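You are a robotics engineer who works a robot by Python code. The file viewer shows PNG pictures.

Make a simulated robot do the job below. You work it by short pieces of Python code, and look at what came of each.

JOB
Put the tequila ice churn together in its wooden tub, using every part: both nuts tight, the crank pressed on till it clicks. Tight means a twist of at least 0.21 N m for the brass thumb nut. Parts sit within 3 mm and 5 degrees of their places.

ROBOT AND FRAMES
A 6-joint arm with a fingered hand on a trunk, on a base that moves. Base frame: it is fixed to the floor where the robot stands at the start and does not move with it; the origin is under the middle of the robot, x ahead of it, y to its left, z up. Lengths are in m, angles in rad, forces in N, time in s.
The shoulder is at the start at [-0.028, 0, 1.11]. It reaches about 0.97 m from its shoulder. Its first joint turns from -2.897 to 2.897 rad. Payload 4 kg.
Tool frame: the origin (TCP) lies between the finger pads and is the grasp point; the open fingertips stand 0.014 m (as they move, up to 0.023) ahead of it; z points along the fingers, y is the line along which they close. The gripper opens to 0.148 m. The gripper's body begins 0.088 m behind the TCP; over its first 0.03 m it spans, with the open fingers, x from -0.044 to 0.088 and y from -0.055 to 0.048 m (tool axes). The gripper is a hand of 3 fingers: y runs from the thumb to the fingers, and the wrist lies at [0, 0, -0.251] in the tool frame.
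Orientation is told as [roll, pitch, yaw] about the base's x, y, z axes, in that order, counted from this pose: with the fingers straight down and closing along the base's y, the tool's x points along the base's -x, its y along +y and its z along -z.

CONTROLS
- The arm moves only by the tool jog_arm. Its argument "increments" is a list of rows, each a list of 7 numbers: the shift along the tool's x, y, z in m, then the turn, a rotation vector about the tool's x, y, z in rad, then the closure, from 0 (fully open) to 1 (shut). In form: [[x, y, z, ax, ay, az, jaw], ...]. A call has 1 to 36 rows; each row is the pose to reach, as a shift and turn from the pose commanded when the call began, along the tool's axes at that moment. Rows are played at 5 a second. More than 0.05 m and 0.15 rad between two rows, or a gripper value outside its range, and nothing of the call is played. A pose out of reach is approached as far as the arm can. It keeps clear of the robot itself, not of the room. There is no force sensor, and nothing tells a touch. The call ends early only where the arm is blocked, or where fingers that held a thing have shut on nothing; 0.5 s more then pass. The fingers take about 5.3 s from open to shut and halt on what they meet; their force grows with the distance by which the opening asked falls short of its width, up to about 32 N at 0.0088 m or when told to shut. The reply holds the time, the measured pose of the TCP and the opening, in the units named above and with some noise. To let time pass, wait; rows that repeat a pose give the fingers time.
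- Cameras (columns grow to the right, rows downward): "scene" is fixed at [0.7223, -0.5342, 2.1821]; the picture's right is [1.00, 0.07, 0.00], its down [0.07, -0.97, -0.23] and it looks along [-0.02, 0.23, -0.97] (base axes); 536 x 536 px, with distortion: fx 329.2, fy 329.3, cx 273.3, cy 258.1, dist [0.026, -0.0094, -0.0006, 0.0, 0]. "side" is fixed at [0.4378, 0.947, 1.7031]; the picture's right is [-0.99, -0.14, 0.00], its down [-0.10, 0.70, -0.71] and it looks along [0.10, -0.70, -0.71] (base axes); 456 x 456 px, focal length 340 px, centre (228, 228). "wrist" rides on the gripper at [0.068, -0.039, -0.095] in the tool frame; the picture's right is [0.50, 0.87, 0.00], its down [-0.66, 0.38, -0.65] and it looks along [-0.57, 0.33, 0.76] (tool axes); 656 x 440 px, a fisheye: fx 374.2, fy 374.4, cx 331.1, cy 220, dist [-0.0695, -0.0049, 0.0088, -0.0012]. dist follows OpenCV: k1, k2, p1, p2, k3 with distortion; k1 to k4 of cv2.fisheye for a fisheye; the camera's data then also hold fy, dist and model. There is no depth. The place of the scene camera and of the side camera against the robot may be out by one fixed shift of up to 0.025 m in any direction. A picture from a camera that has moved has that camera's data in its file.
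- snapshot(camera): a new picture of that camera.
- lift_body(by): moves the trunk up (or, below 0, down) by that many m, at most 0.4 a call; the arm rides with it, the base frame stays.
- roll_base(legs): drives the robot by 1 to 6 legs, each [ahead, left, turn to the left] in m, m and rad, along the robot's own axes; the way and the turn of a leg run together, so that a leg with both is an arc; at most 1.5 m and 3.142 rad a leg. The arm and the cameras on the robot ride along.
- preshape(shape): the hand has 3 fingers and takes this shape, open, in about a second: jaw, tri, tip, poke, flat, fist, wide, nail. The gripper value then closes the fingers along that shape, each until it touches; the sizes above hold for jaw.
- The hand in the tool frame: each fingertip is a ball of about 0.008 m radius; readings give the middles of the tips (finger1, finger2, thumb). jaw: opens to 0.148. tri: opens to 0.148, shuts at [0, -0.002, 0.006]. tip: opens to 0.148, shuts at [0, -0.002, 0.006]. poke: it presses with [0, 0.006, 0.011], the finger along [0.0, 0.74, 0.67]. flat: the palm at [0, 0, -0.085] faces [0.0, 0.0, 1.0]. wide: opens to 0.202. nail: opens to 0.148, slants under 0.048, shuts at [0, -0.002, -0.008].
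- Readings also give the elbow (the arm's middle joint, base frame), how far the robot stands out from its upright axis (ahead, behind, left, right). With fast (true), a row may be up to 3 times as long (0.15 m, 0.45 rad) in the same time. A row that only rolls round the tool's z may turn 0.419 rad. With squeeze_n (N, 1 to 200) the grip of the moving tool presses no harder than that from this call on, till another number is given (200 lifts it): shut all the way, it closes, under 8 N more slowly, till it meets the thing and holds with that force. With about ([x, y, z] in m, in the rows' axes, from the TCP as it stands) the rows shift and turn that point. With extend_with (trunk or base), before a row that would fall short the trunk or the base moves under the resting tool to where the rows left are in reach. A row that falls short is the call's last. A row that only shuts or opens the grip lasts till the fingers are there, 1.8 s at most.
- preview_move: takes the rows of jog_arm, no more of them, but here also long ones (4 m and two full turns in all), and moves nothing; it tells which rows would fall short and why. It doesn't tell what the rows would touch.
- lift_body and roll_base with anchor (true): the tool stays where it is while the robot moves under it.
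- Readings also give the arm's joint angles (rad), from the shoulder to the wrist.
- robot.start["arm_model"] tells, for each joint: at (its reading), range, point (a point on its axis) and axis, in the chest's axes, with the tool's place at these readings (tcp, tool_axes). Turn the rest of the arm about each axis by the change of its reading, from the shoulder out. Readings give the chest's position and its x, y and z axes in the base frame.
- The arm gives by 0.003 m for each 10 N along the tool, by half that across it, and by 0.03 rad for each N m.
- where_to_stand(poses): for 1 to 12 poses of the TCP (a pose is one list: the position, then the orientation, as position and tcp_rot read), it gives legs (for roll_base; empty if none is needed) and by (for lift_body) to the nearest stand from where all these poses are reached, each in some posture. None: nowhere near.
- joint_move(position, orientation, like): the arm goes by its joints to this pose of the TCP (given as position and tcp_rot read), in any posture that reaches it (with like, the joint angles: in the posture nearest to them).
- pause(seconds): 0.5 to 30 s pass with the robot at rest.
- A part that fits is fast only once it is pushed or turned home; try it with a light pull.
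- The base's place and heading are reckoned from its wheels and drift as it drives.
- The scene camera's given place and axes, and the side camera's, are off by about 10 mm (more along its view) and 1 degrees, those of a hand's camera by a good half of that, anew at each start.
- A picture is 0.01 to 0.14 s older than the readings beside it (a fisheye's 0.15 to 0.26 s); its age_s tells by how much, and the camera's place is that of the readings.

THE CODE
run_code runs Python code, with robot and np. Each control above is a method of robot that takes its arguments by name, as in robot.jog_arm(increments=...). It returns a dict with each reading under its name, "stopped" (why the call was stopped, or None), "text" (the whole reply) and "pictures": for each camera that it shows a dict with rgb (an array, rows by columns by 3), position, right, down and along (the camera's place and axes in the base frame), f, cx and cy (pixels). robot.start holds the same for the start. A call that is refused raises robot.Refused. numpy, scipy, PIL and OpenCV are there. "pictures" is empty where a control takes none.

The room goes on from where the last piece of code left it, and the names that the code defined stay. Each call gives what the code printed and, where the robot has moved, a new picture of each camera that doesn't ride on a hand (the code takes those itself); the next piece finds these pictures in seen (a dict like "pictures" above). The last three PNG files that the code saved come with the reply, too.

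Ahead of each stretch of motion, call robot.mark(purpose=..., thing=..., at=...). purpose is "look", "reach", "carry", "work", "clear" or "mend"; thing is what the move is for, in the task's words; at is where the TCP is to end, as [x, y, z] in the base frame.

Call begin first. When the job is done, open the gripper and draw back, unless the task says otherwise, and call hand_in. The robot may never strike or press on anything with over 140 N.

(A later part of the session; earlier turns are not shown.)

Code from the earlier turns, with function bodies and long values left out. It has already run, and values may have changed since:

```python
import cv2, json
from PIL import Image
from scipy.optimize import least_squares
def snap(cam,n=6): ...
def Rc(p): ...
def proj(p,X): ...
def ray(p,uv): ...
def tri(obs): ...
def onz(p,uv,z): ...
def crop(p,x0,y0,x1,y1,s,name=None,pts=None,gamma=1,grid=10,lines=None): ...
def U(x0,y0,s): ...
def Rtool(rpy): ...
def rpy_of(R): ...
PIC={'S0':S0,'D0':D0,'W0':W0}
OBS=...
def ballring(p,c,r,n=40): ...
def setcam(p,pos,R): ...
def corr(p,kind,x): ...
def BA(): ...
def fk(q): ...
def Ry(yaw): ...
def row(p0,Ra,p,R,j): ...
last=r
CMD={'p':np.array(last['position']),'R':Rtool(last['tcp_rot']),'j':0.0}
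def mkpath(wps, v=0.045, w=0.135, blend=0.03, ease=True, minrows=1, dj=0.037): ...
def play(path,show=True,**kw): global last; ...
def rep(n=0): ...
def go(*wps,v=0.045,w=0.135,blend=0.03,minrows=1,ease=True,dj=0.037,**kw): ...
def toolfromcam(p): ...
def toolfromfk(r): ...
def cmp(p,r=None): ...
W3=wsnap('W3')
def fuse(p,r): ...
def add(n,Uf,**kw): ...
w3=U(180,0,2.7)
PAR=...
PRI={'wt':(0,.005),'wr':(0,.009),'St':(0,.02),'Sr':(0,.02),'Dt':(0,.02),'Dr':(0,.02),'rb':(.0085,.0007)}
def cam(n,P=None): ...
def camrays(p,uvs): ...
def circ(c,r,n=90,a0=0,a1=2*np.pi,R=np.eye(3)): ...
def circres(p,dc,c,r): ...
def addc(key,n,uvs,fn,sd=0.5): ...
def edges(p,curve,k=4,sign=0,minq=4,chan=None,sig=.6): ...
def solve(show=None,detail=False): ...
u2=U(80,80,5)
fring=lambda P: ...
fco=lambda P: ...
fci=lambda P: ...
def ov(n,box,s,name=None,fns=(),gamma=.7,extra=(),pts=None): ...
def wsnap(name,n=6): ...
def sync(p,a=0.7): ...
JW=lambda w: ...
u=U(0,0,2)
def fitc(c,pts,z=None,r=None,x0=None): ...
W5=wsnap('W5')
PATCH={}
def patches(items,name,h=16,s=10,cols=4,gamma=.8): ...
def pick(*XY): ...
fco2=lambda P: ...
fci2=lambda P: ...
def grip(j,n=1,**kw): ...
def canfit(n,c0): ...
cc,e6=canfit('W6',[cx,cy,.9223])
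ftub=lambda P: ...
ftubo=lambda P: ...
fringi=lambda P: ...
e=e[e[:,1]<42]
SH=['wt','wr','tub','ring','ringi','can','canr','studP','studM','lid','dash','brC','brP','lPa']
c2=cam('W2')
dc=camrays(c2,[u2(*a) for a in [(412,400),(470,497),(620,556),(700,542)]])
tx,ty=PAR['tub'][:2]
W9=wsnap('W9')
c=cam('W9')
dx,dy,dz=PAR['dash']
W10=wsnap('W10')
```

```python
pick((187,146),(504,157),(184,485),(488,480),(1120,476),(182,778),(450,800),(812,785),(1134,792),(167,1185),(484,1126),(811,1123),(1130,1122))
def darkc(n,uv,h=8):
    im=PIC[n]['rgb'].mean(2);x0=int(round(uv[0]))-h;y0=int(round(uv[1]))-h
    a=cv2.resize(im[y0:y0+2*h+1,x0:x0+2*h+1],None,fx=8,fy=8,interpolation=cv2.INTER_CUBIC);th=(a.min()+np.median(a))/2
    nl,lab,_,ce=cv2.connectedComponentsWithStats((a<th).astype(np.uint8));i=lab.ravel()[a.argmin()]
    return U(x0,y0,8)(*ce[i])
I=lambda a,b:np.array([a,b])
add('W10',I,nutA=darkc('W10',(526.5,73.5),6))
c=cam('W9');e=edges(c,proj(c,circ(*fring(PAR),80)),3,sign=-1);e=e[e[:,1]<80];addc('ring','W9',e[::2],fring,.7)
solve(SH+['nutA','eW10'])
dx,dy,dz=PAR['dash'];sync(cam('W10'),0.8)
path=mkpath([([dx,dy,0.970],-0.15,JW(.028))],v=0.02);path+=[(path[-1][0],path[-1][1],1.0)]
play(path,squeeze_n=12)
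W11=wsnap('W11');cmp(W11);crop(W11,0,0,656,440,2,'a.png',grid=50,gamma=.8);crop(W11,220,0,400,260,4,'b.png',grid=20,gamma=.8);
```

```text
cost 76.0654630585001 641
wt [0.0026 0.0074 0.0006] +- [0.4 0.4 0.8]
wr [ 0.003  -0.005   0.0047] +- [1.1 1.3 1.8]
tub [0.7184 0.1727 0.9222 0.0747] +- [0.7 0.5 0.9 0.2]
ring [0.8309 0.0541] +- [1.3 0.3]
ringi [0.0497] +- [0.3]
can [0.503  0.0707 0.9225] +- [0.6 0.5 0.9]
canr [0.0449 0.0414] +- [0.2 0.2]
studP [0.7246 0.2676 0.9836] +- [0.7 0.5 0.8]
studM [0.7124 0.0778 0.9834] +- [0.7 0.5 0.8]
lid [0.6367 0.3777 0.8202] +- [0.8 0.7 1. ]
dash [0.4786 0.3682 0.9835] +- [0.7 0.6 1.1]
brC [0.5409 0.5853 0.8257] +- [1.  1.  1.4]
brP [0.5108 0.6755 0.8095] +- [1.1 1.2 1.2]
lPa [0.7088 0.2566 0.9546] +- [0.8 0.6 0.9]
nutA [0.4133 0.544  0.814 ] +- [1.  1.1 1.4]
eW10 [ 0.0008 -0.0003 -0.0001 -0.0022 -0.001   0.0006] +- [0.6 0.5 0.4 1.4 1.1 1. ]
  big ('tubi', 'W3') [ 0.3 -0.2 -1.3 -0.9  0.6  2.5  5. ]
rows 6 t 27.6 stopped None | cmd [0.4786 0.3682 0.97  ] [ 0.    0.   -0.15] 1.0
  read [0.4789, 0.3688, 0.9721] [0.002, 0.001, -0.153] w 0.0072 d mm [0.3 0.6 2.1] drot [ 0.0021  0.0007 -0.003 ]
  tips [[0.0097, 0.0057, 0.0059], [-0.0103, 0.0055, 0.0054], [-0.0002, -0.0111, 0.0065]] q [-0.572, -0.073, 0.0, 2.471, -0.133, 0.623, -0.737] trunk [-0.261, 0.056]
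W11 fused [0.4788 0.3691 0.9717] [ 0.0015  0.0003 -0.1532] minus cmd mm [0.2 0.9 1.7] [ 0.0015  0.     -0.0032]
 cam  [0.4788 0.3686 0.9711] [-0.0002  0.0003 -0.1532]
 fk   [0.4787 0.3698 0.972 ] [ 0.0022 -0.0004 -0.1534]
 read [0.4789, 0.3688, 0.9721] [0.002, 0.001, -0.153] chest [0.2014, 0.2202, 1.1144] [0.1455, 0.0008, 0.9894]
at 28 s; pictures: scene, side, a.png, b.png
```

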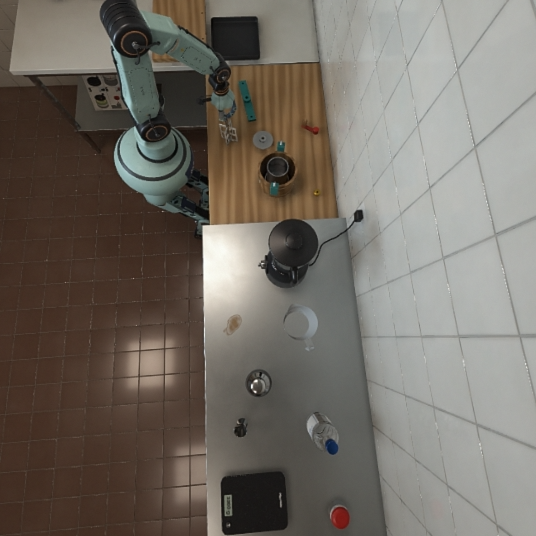

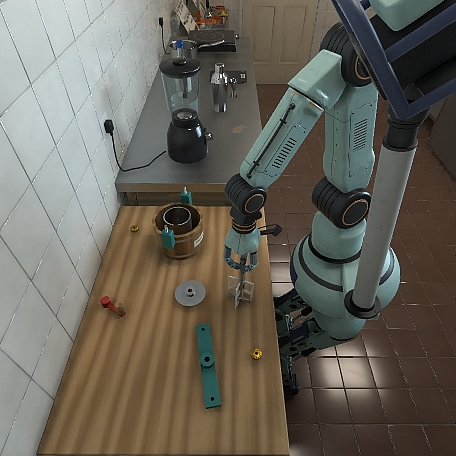

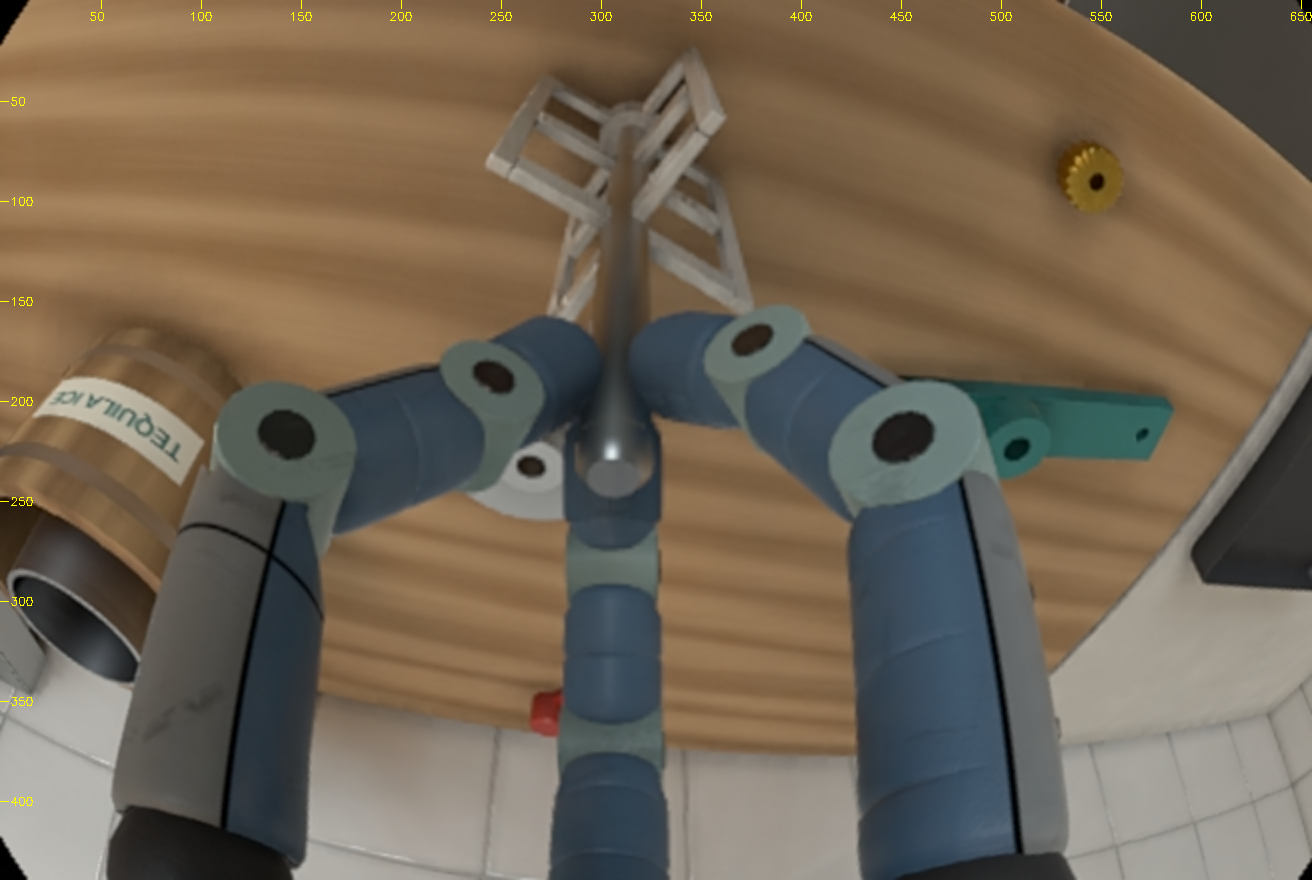

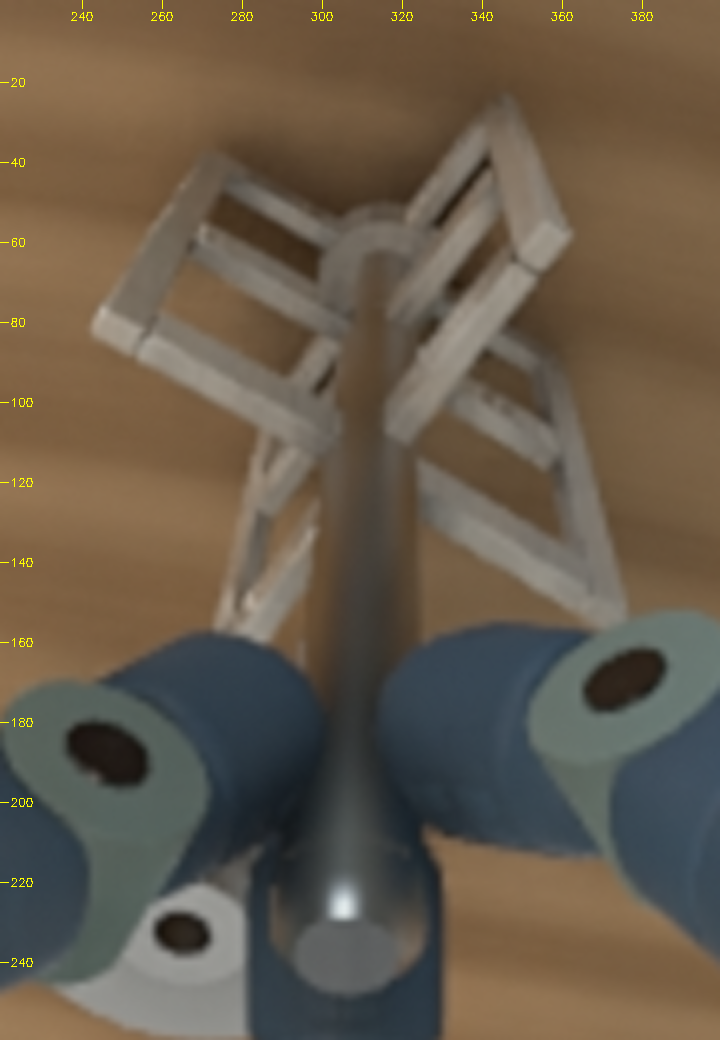

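```python
sync(W11,0.5)
robot.mark(purpose='carry',thing='dasher',at=[float(tx),float(ty),0.99])
go(([dx,dy,1.10],-0.2,None),([0.60,0.245,1.15],-0.45,None),([tx,ty,1.145],-0.59,None),([tx,ty,1.12],None,None),v=0.03,blend=0.05)
W12=wsnap('W12');cmp(W12);crop(W12,0,0,656,440,2,'a.png',grid=50,gamma=.8)
Image.fromarray(np.hstack([crop(W11,230,0,400,260,4,grid=20,gamma=.8),crop(W12,230,0,400,260,4,grid=20,gamma=.8)])).save('b.png')
```

```text
rows 17 t 31.4 stopped None | cmd [0.7185 0.1725 1.12  ] [ 0.    0.   -0.59] 1.0
  read [0.7182, 0.1728, 1.1203] [0.008, 0.001, -0.589] w 0.0081 d mm [-0.3  0.3  0.3] drot [ 0.0072 -0.0036  0.001 ]
  tips [[0.0097, 0.0057, 0.0059], [-0.0088, 0.0054, 0.0053], [-0.0002, -0.0111, 0.0065]] q [0.115, 0.171, 0.0, 1.609, 0.026, 1.215, -1.101] trunk [-0.261, 0.056]
W12 fused [0.7189 0.1728 1.1191] [ 0.0074  0.0017 -0.5876] minus cmd mm [ 0.4  0.3 -0.9] [ 0.0071 -0.0027  0.0024]
 cam  [0.7195 0.1715 1.1176] [ 0.0065  0.0024 -0.5859]
 fk   [0.7191 0.1737 1.1192] [ 0.0075  0.0019 -0.5874]
 read [0.7182, 0.1728, 1.1203] [0.008, 0.001, -0.589] chest [0.2013, 0.2204, 1.1144] [0.1454, 0.0009, 0.9894]
at 31 s; pictures: scene, side, a.png, b.png
```

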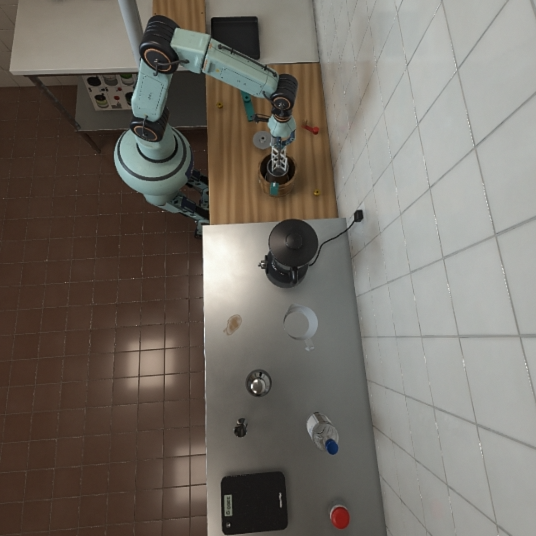

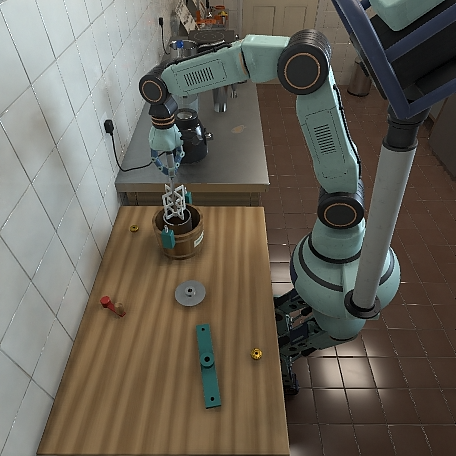

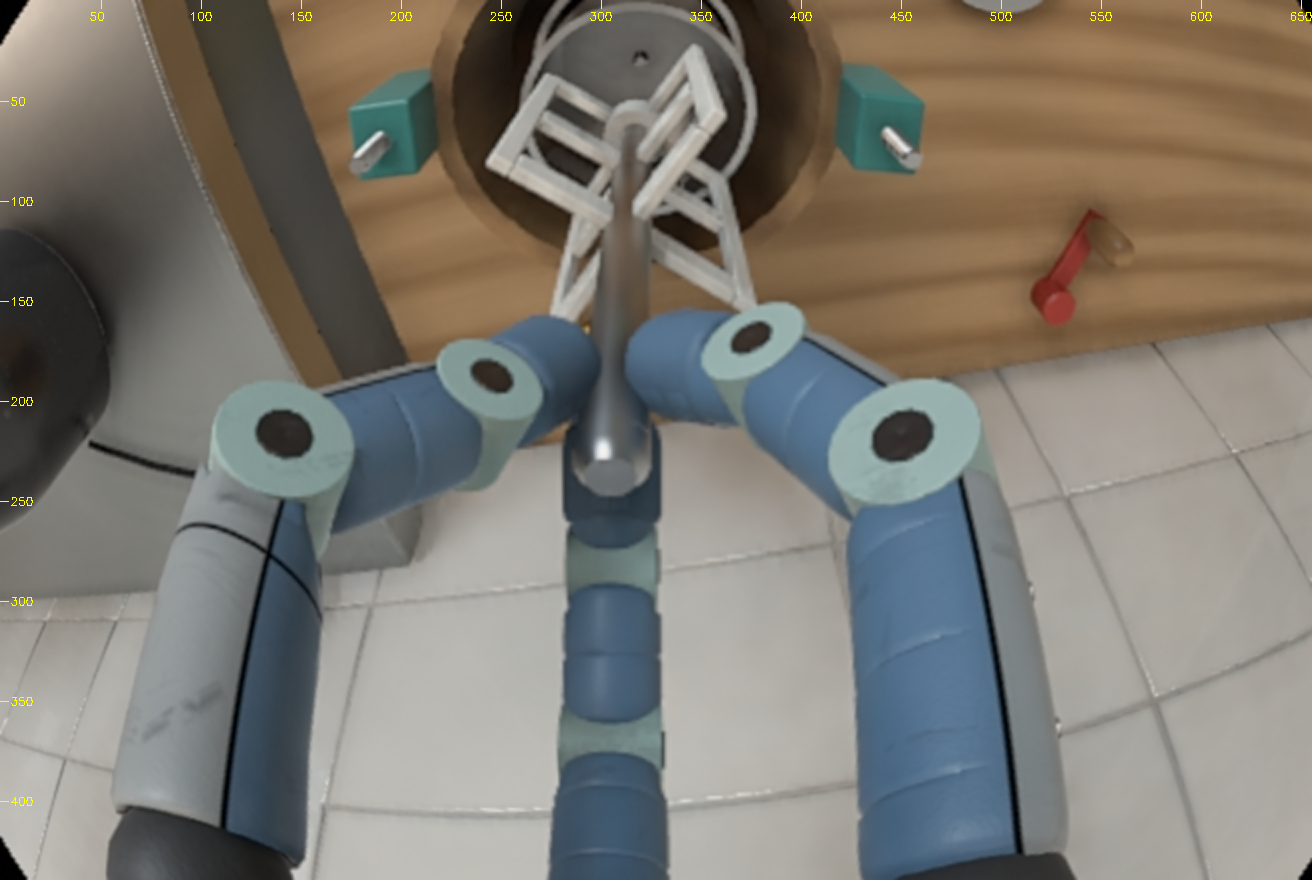

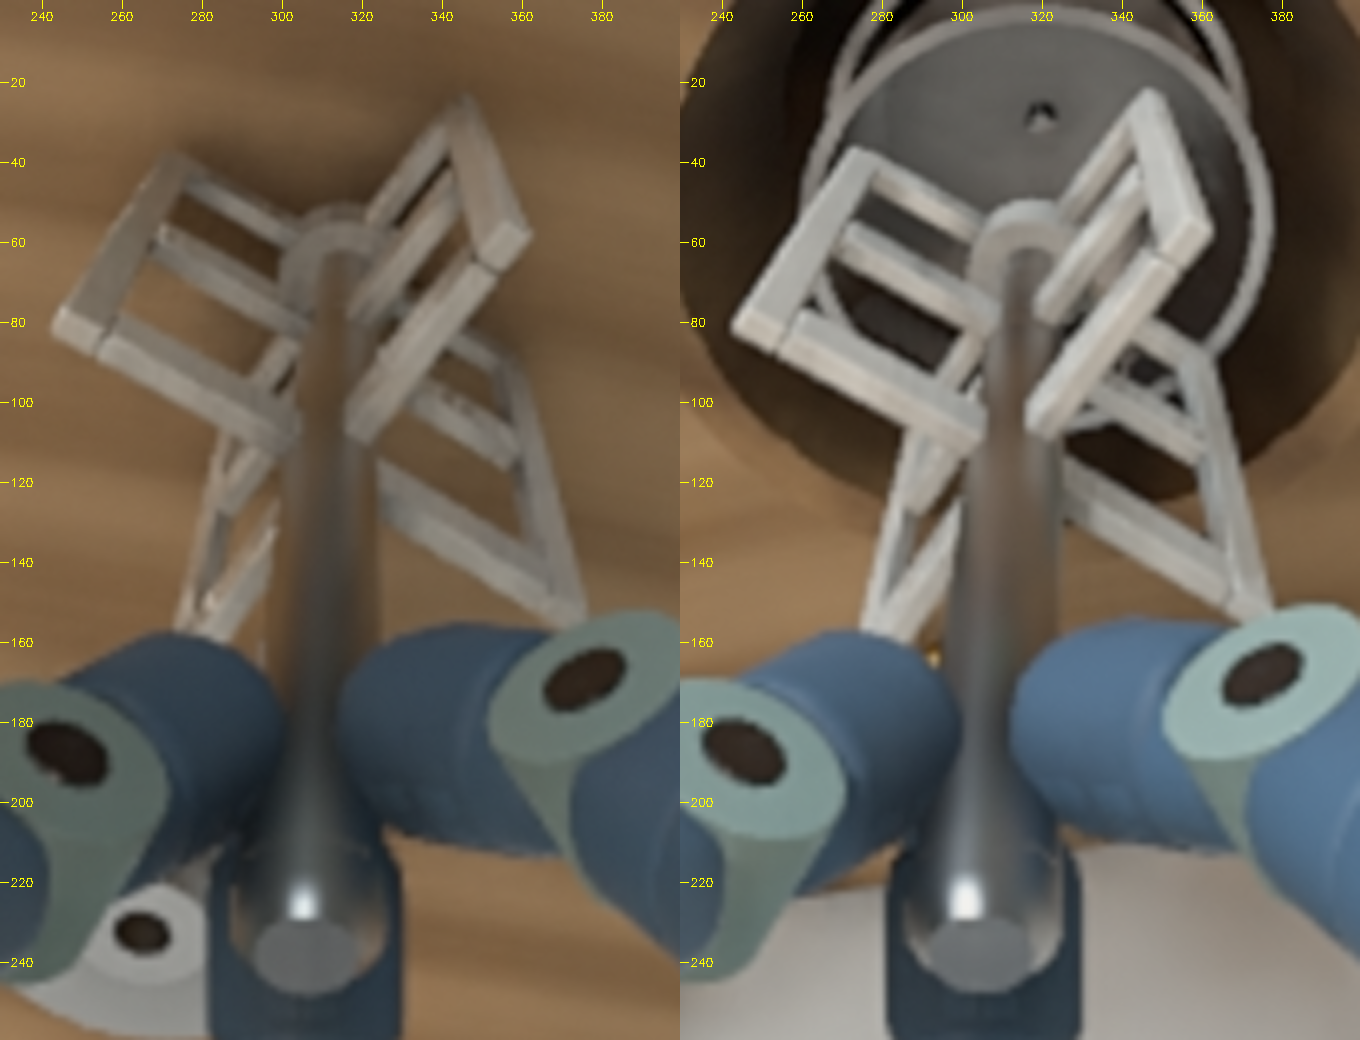

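```python
c=cam('W12')
PAR['can3']=np.array([tx,ty,.9374]);fci3=lambda P:(P['can3'],P['canr'][1]);fco3=lambda P:(P['can3'],P['canr'][0])
cc=PAR['can3']
e=edges(c,proj(c,circ(cc,.0415,90)),2.5,sign=1)
m=((e[:,1]<33)&(e[:,0]<340))|((e[:,0]>364)&(e[:,1]<80))|(e[:,1]<18);addc('cani','W12',e[m],fci3,.6)
e=edges(c,proj(c,circ(cc,.045,90)),2.5,sign=-1)
m=((e[:,0]>366)&(e[:,1]<80)&(e[:,1]>35))|(e[:,1]<20);addc('cano','W12',e[m],fco3,.6)
c=cam('W11');e=edges(c,proj(c,circ(cc,.0415,50)),2.5,sign=1);addc('cani','W11',e[e[:,0]<55],fci3,.6)
add('W11',I,nutA=darkc('W11',(548,91),7),brP=darkc('W11',(571,217),6),brC=darkc('W11',(508,224),10),lid=darkc('W11',(265,233),10))
patches([('W12','studP',None),('W12','studM',None),('W12','lPb',None),('W12','lPc',None),('W12','hub',None),('W12','knob',None),('W11','labTP',None),('W11','labBP',None),('W11','dash',None),('W12','pin',(320,30)),('W12','foot',(316,62)),('W11','foot',(314,64))],'a.png')
ov('W12',(160,0,480,140),4,'b.png',[fring,ftub]);
```

```text
at 31 s; pictures: a.png, b.png
```

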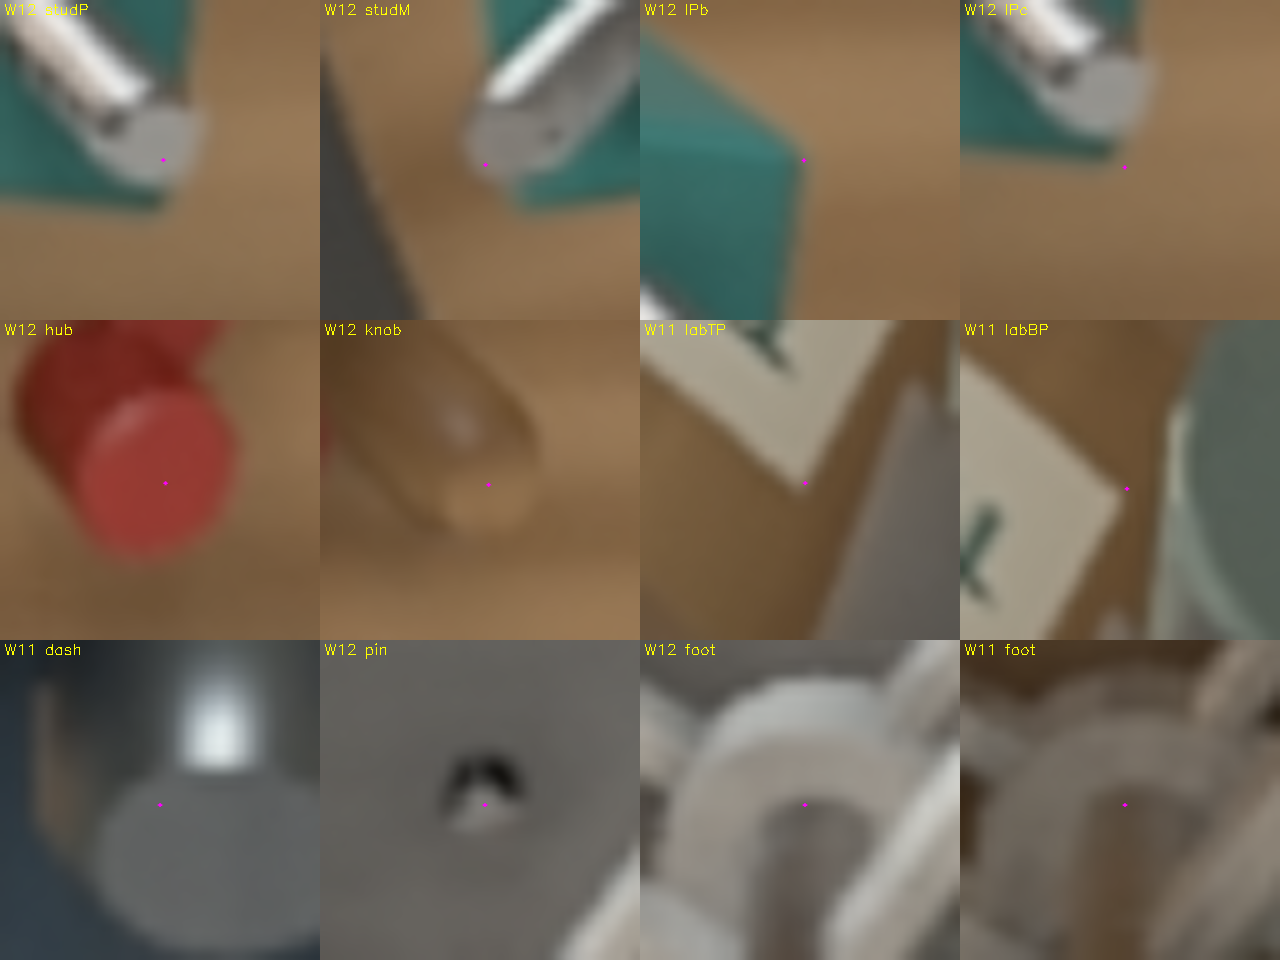

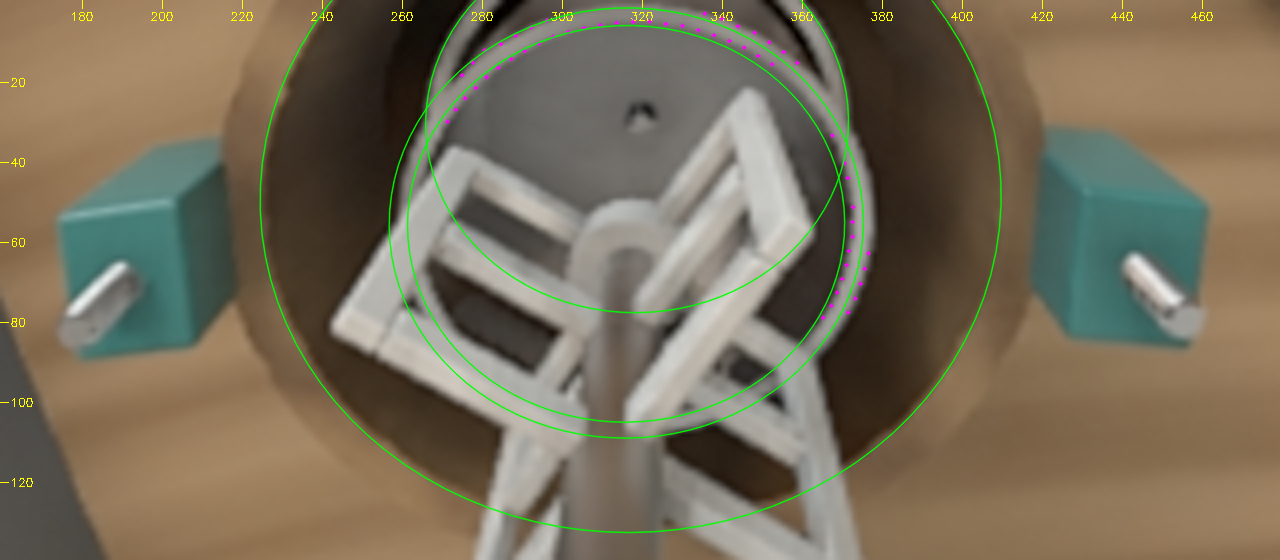

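```python
def puv(X,Y):
    W,s,cols=PATCH['g'];n,k,x0,y0=PATCH[int(Y//W)*cols+int(X//W)];return U(x0,y0,s)(X%W,Y%W)
pick((159,145),(503,143),(806,153),(1114,162),(156,476),(490,495),(802,494),(1127,498))
pinuv=puv(483,808)
foot12=[puv(*a) for a in [(665,860),(680,800),(720,757),(800,731),(870,742),(915,770)]]
foot12b=[puv(*a) for a in [(710,730),(760,690),(815,676),(880,688)]]
foot11=[puv(*a) for a in [(978,850),(995,790),(1040,740),(1130,712),(1200,722),(1260,757)]]
foot11b=[puv(*a) for a in [(1040,710),(1090,675),(1140,664),(1195,672)]]
PRI['can3']=(np.array([tx,ty,.9374]),np.array([1,1,.0007]))
solve(SH+['can3','hub','knob','eW11','eW12'])
c=cam('W11')
print('W11 foot bottom',fitc(c,foot11b,z=.8025,r=.012,x0=[dx,dy]))
for z in (.8125,.8165): print('W11 foot',fitc(c,foot11,z=z))
c=cam('W12');dzz=c['tp'][2]-cam('W11')['tp'][2]
print('W12 foot bottom',fitc(c,foot12b,z=.8025+dzz,r=.012,x0=[tx,ty]))
for z in (.8125,.8165):
    f_=fitc(c,foot12,z=z+dzz);print('W12 foot',f_,c['tR'].T@(f_[0]-c['tp']))
for z in (.825,.83,.835): print('pin',onz(c,pinuv,z))
top=onz(c,U(230,0,4)(981-680,955),.9835+dzz);print('top',top,c['tR'].T@(top-c['tp']),c['tp'],rpy_of(c['tR']))
print('pin W3',[onz(cam('W3'),w3(320,138),z) for z in (.81,.815,.82)],PAR['can'])
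print('pin W5',[onz(cam('W5'),u(636,142),z) for z in (.81,.815,.82)],PAR['can2'])
Image.fromarray(np.hstack([crop(W5,300,50,340,90,12),crop(W3,280,30,320,70,12),crop(W3,585,25,625,65,12)])).save('a.png')
```

```text
cost 95.14541303839563 770
wt [0.0026 0.0075 0.0007] +- [0.4 0.4 0.6]
wr [ 0.0026 -0.0047  0.0043] +- [1.  1.2 1.5]
tub [0.7181 0.1727 0.9222 0.0745] +- [0.7 0.4 0.7 0.2]
ring [0.8313 0.054 ] +- [1.1 0.2]
ringi [0.0495] +- [0.3]
can [0.5029 0.0709 0.9227] +- [0.5 0.5 0.6]
canr [0.0448 0.0413] +- [0.1 0.1]
studP [0.7243 0.2674 0.9835] +- [0.7 0.5 0.6]
studM [0.712  0.0781 0.9833] +- [0.7 0.5 0.6]
lid [0.6367 0.3775 0.8201] +- [0.8 0.6 0.8]
dash [0.4787 0.3681 0.9833] +- [0.7 0.6 0.9]
brC [0.5411 0.585  0.8255] +- [0.9 0.9 1. ]
brP [0.5109 0.6749 0.8093] +- [1. 1. 1.]
lPa [0.7085 0.2564 0.9546] +- [0.8 0.5 0.7]
can3 [0.7183 0.1738 0.9375] +- [0.7 0.5 0.6]
hub [0.8836 0.4495 0.8201] +- [1.3 0.9 1. ]
knob [0.8263 0.4749 0.8455] +- [1.3 0.9 1.1]
eW11 [-0.0003  0.0001 -0.0002  0.0005 -0.     -0.0013] +- [0.4 0.4 0.4 1.  1.1 1.1]
eW12 [ 0.0003 -0.0004  0.0013 -0.0006  0.0001  0.0013] +- [0.4 0.4 0.6 1.1 1.1 1.3]
  big ('knob', 'W12') [-0.8 -2.8]
  big ('tubi', 'W3') [ 0.4 -0.2 -1.3 -0.9  0.6  2.5  4.9]
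W11 foot bottom (array([0.4809, 0.37  , 0.8025]), 0.012, np.float64(0.21486018966180442))
W11 foot (array([0.4815, 0.3694, 0.8125]), np.float64(0.011411493445417174), np.float64(0.10488264197672277))
W11 foot (array([0.4802, 0.3691, 0.8165]), np.float64(0.01123133747649315), np.float64(0.10488264197728023))
W12 foot bottom (array([0.7217, 0.1741, 0.9513]), 0.012, np.float64(0.2973474017806326))
W12 foot (array([0.721 , 0.1729, 0.9613]), np.float64(0.010129770886683577), np.float64(0.07906354377825013)) [-0.0015  0.0003  0.1591]
W12 foot (array([0.7198, 0.173 , 0.9653]), np.float64(0.009969805736042692), np.float64(0.07906354377885484)) [-0.0004 -0.0002  0.1551]
pin [0.72   0.1731 0.825 ]
pin [0.719  0.1733 0.83  ]
pin [0.718  0.1734 0.835 ]
top [0.7208 0.1731 1.1323] [-0.0009  0.0015 -0.0119] [0.7192 0.1724 1.1204] [ 0.0069  0.0015 -0.5863]
pin W3 [array([0.504 , 0.0705, 0.81  ]), array([0.5028, 0.071 , 0.815 ]), array([0.5015, 0.0715, 0.82  ])] [0.5029 0.0709 0.9227]
pin W5 [array([0.5641, 0.0561, 0.81  ]), array([0.5626, 0.0564, 0.815 ]), array([0.561 , 0.0567, 0.82  ])] [0.5627 0.0565 0.92  ]
at 31 s; pictures: a.png
```

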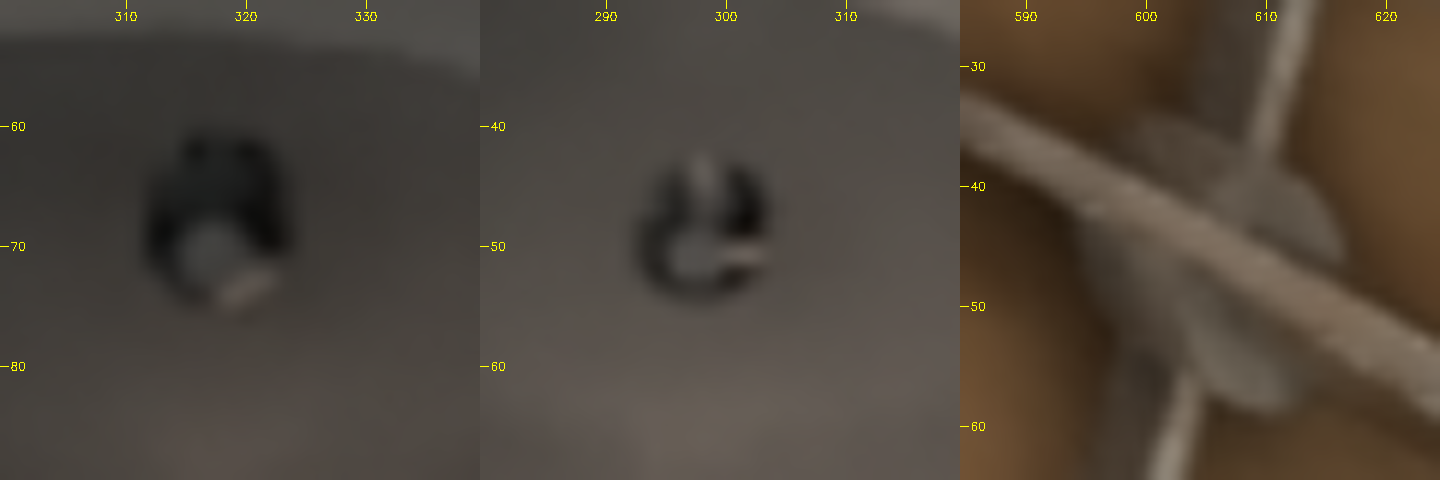

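```python
go(([CMD['p'][0]-.0005,CMD['p'][1]+.0006,1.02],None,None),([CMD['p'][0]-.0005,CMD['p'][1]+.0006,0.9885],None,None),v=0.016)
W13=wsnap('W13');cmp(W13);crop(W13,0,0,656,440,2,'a.png',grid=50,gamma=.8)
Image.fromarray(np.hstack([crop(W12,230,0,400,260,4,grid=20,gamma=.8),crop(W13,230,0,400,260,4,grid=20,gamma=.6)])).save('b.png')
```

```text
rows 10 t 33.5 stopped stopped in row 9: the held thing left the tool; the commanded pose is now the measured one | cmd [0.718  0.1731 0.9885] [ 0.    0.   -0.59] 1.0
  read [0.7173, 0.1751, 1.0016] [0.008, 0.001, -0.589] w 0.0 d mm [-0.7  2.  13.1] drot [ 0.0072 -0.0036  0.001 ]
  tips [[0.0079, 0.005, 0.0074], [-0.0035, 0.0023, 0.004], [0.0, -0.0083, 0.0066]] q [0.108, 0.286, 0.0, 1.798, 0.031, 0.909, -1.105] trunk [-0.261, 0.056]
W13 fused [0.7178 0.1745 1.0018] [ 0.0085  0.0014 -0.5875] minus cmd mm [-0.2  1.4 13.3] [ 0.0079 -0.0035  0.0025]
 cam  [0.7184 0.1728 1.0014] [ 0.0078  0.0029 -0.587 ]
 fk   [0.7177 0.1753 1.0022] [ 0.0094  0.0009 -0.5864]
 read [0.7173, 0.1751, 1.0016] [0.008, 0.001, -0.589] chest [0.2015, 0.2202, 1.1144] [0.1455, 0.0008, 0.9894]
at 34 s; pictures: scene, side, a.png, b.png
```

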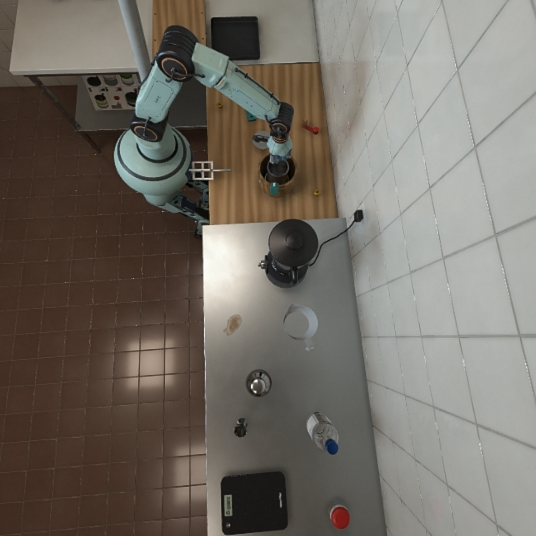

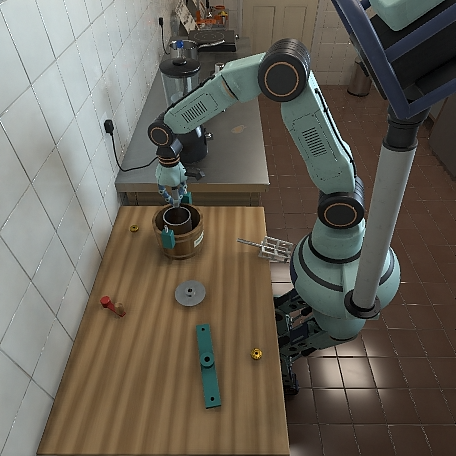

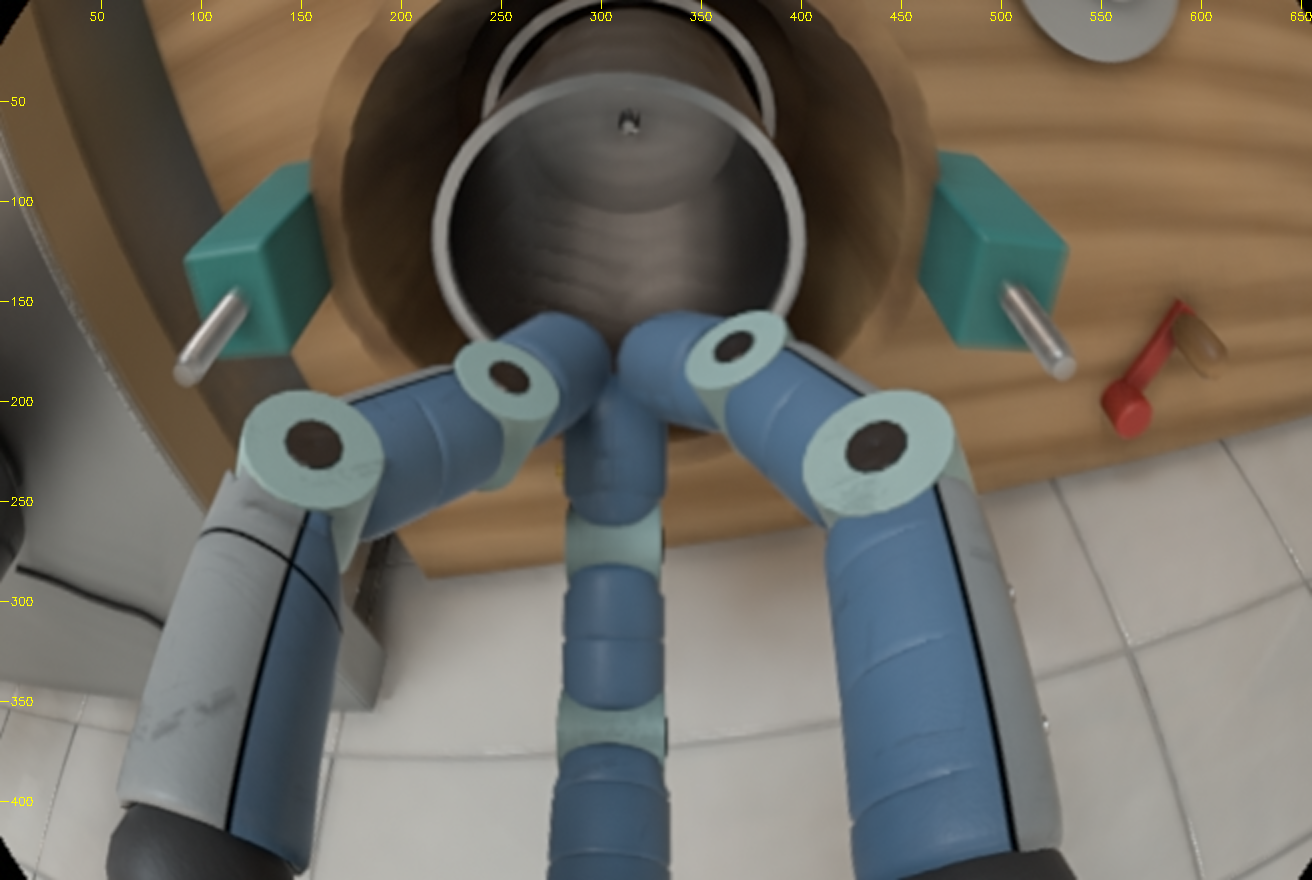

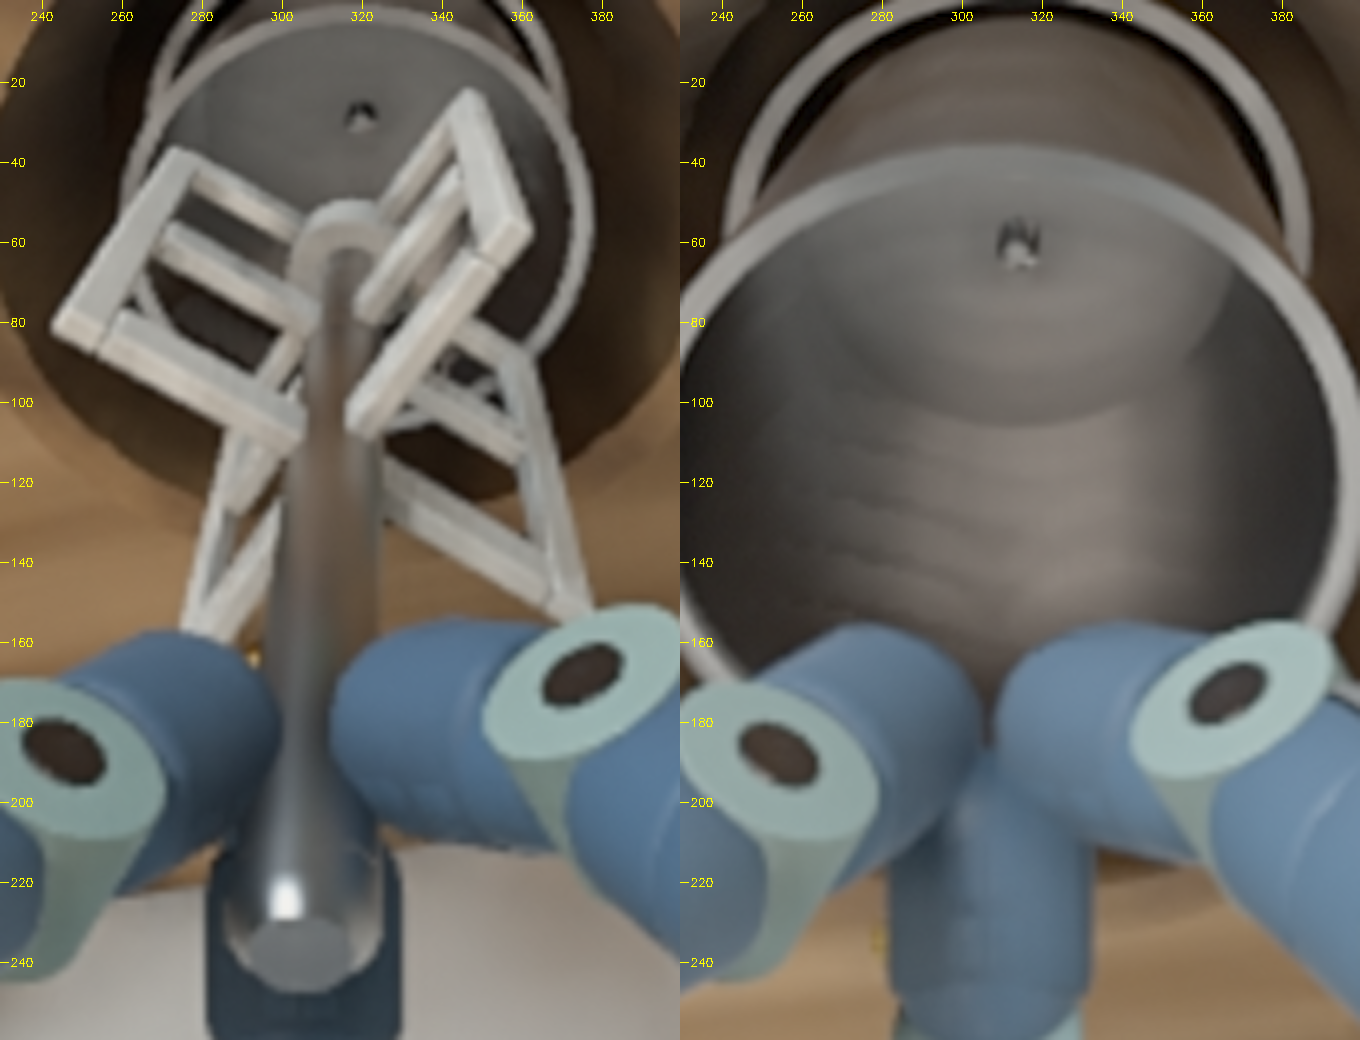

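```python
sD=seen['side'];sS=seen['scene']
PIC['D14']=snap('side',10);PIC['S14']=snap('scene',10)
Image.fromarray(np.hstack([crop(sD,225,200,325,300,7),crop(PIC['D14'],225,200,325,300,7)])).save('a.png')
Image.fromarray(np.hstack([crop(sS,160,125,250,215,7),crop(PIC['S14'],160,125,250,215,7)])).save('b.png')
crop(PIC['D14'],0,0,456,456,2,'c.png',grid=0);print(last['text'])
```

```text
clock: 33.5
position: [0.7173, 0.1751, 1.0016]
tcp_rot: [0.008, 0.001, -0.589]
grip_width: 0.0
shape: jaw
fingertips: [[0.0079, 0.005, 0.0074], [-0.0035, 0.0023, 0.004], [0.0, -0.0083, 0.0066]]
joint angles: [0.108, 0.286, 0.0, 1.798, 0.031, 0.909, -1.105]
elbow: [0.4225, 0.2079, 1.4329]
joints allow a turn about the tool's z of: [4.014, -1.92]
trunk travel left (down, up): [-0.261, 0.056]
robot x, y, heading: [0.2552, 0.2184, 0.007]
stands out: [0.509, 0.287, 0.329, 0.26]
chest position: [0.2015, 0.2202, 1.1144]
chest axes: [[0.9893, 0.0053, -0.1455], [-0.0053, 1.0, 0.0], [0.1455, 0.0008, 0.9894]]
stopped in row 9: the held thing left the tool; the commanded pose is now the measured one
at 34 s; pictures: a.png, b.png, c.png
```

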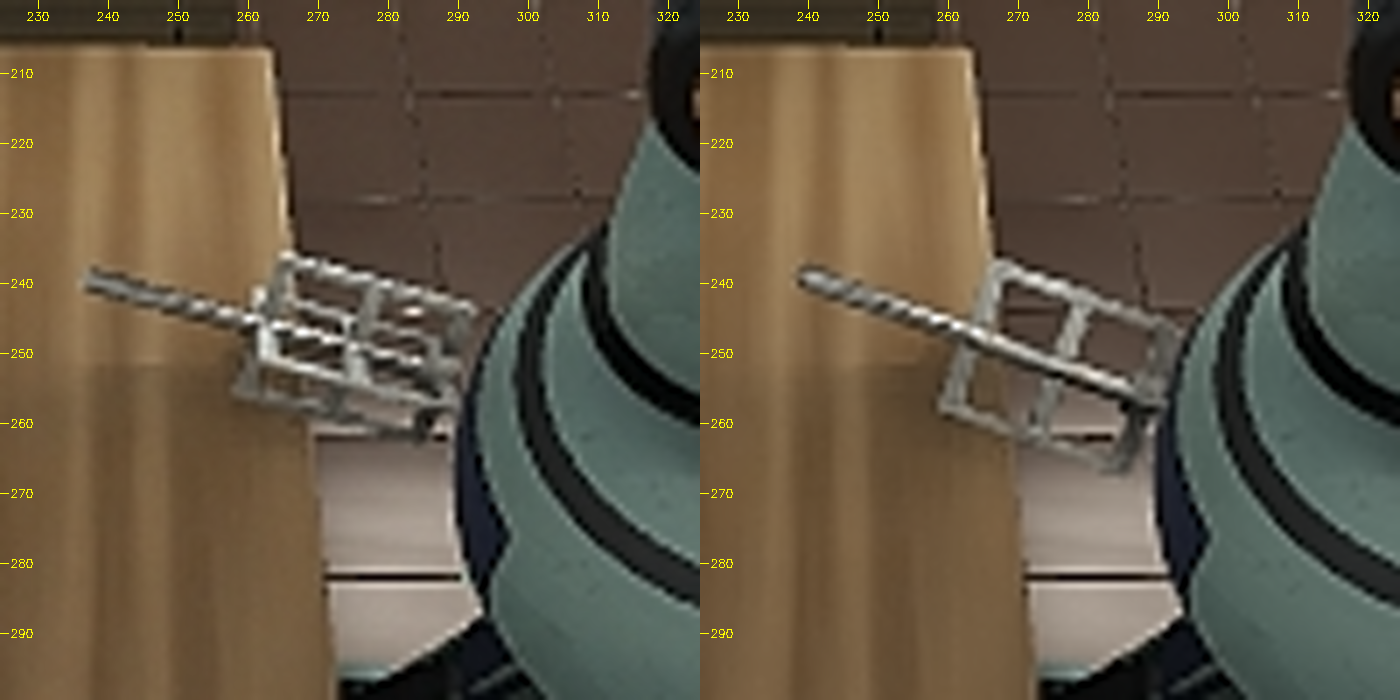

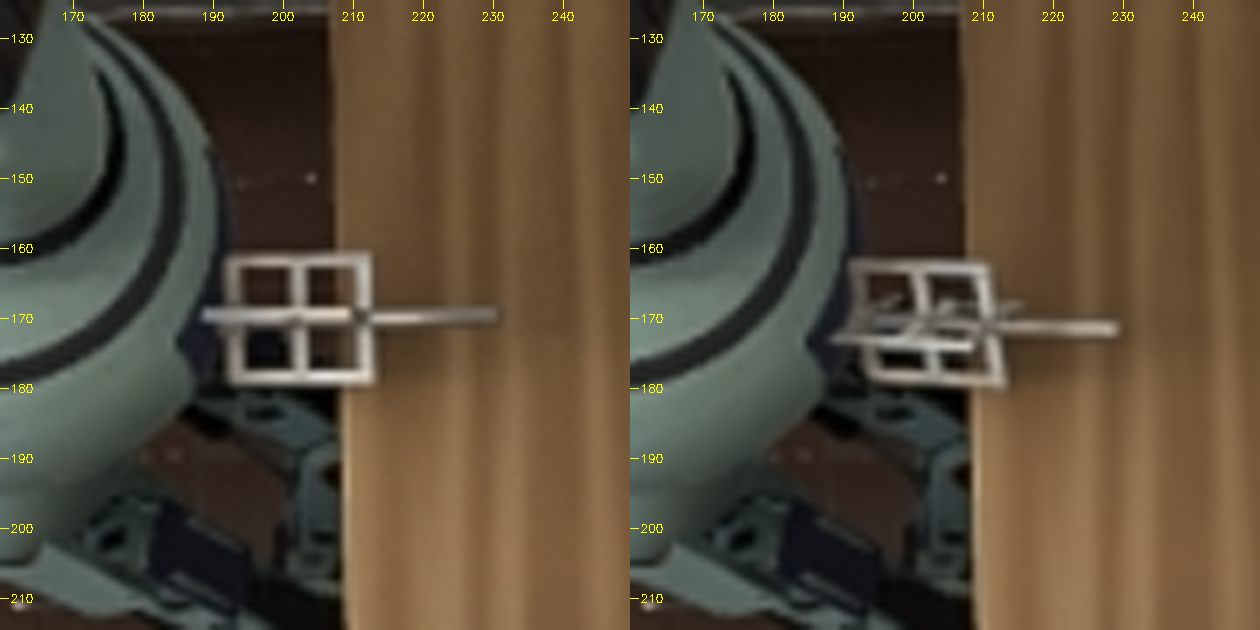

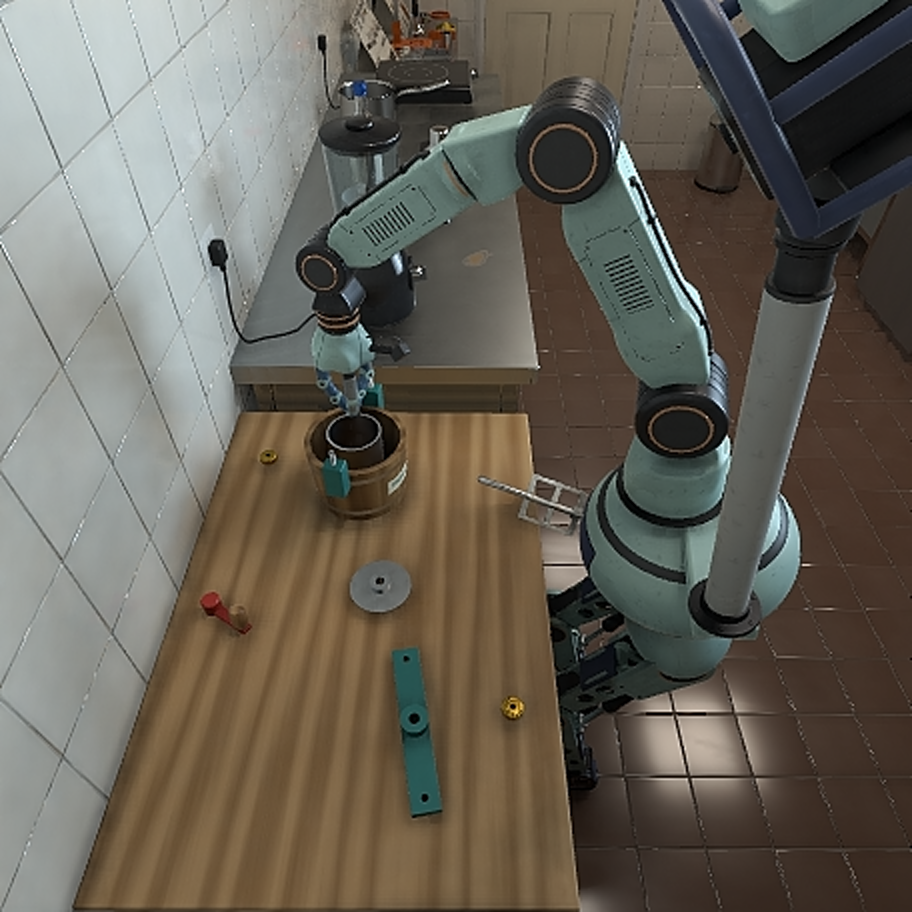

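```python
PIC['D15']=snap('side',10);PIC['S15']=snap('scene',10)
print(np.abs(PIC['D15']['rgb']-PIC['D14']['rgb'])[225:275,230:300].max(),np.abs(PIC['S15']['rgb']-PIC['S14']['rgb'])[150:190,180:240].max())
crop(PIC['D15'],225,215,315,290,14,'a.png',gamma=.8)
crop(PIC['S15'],170,140,245,200,16,'b.png',gamma=.8);
print(robot.snapshot(camera='side')['taken'])
```

```text
1.5 1.2999954
at 34 s; pictures: a.png, b.png
```

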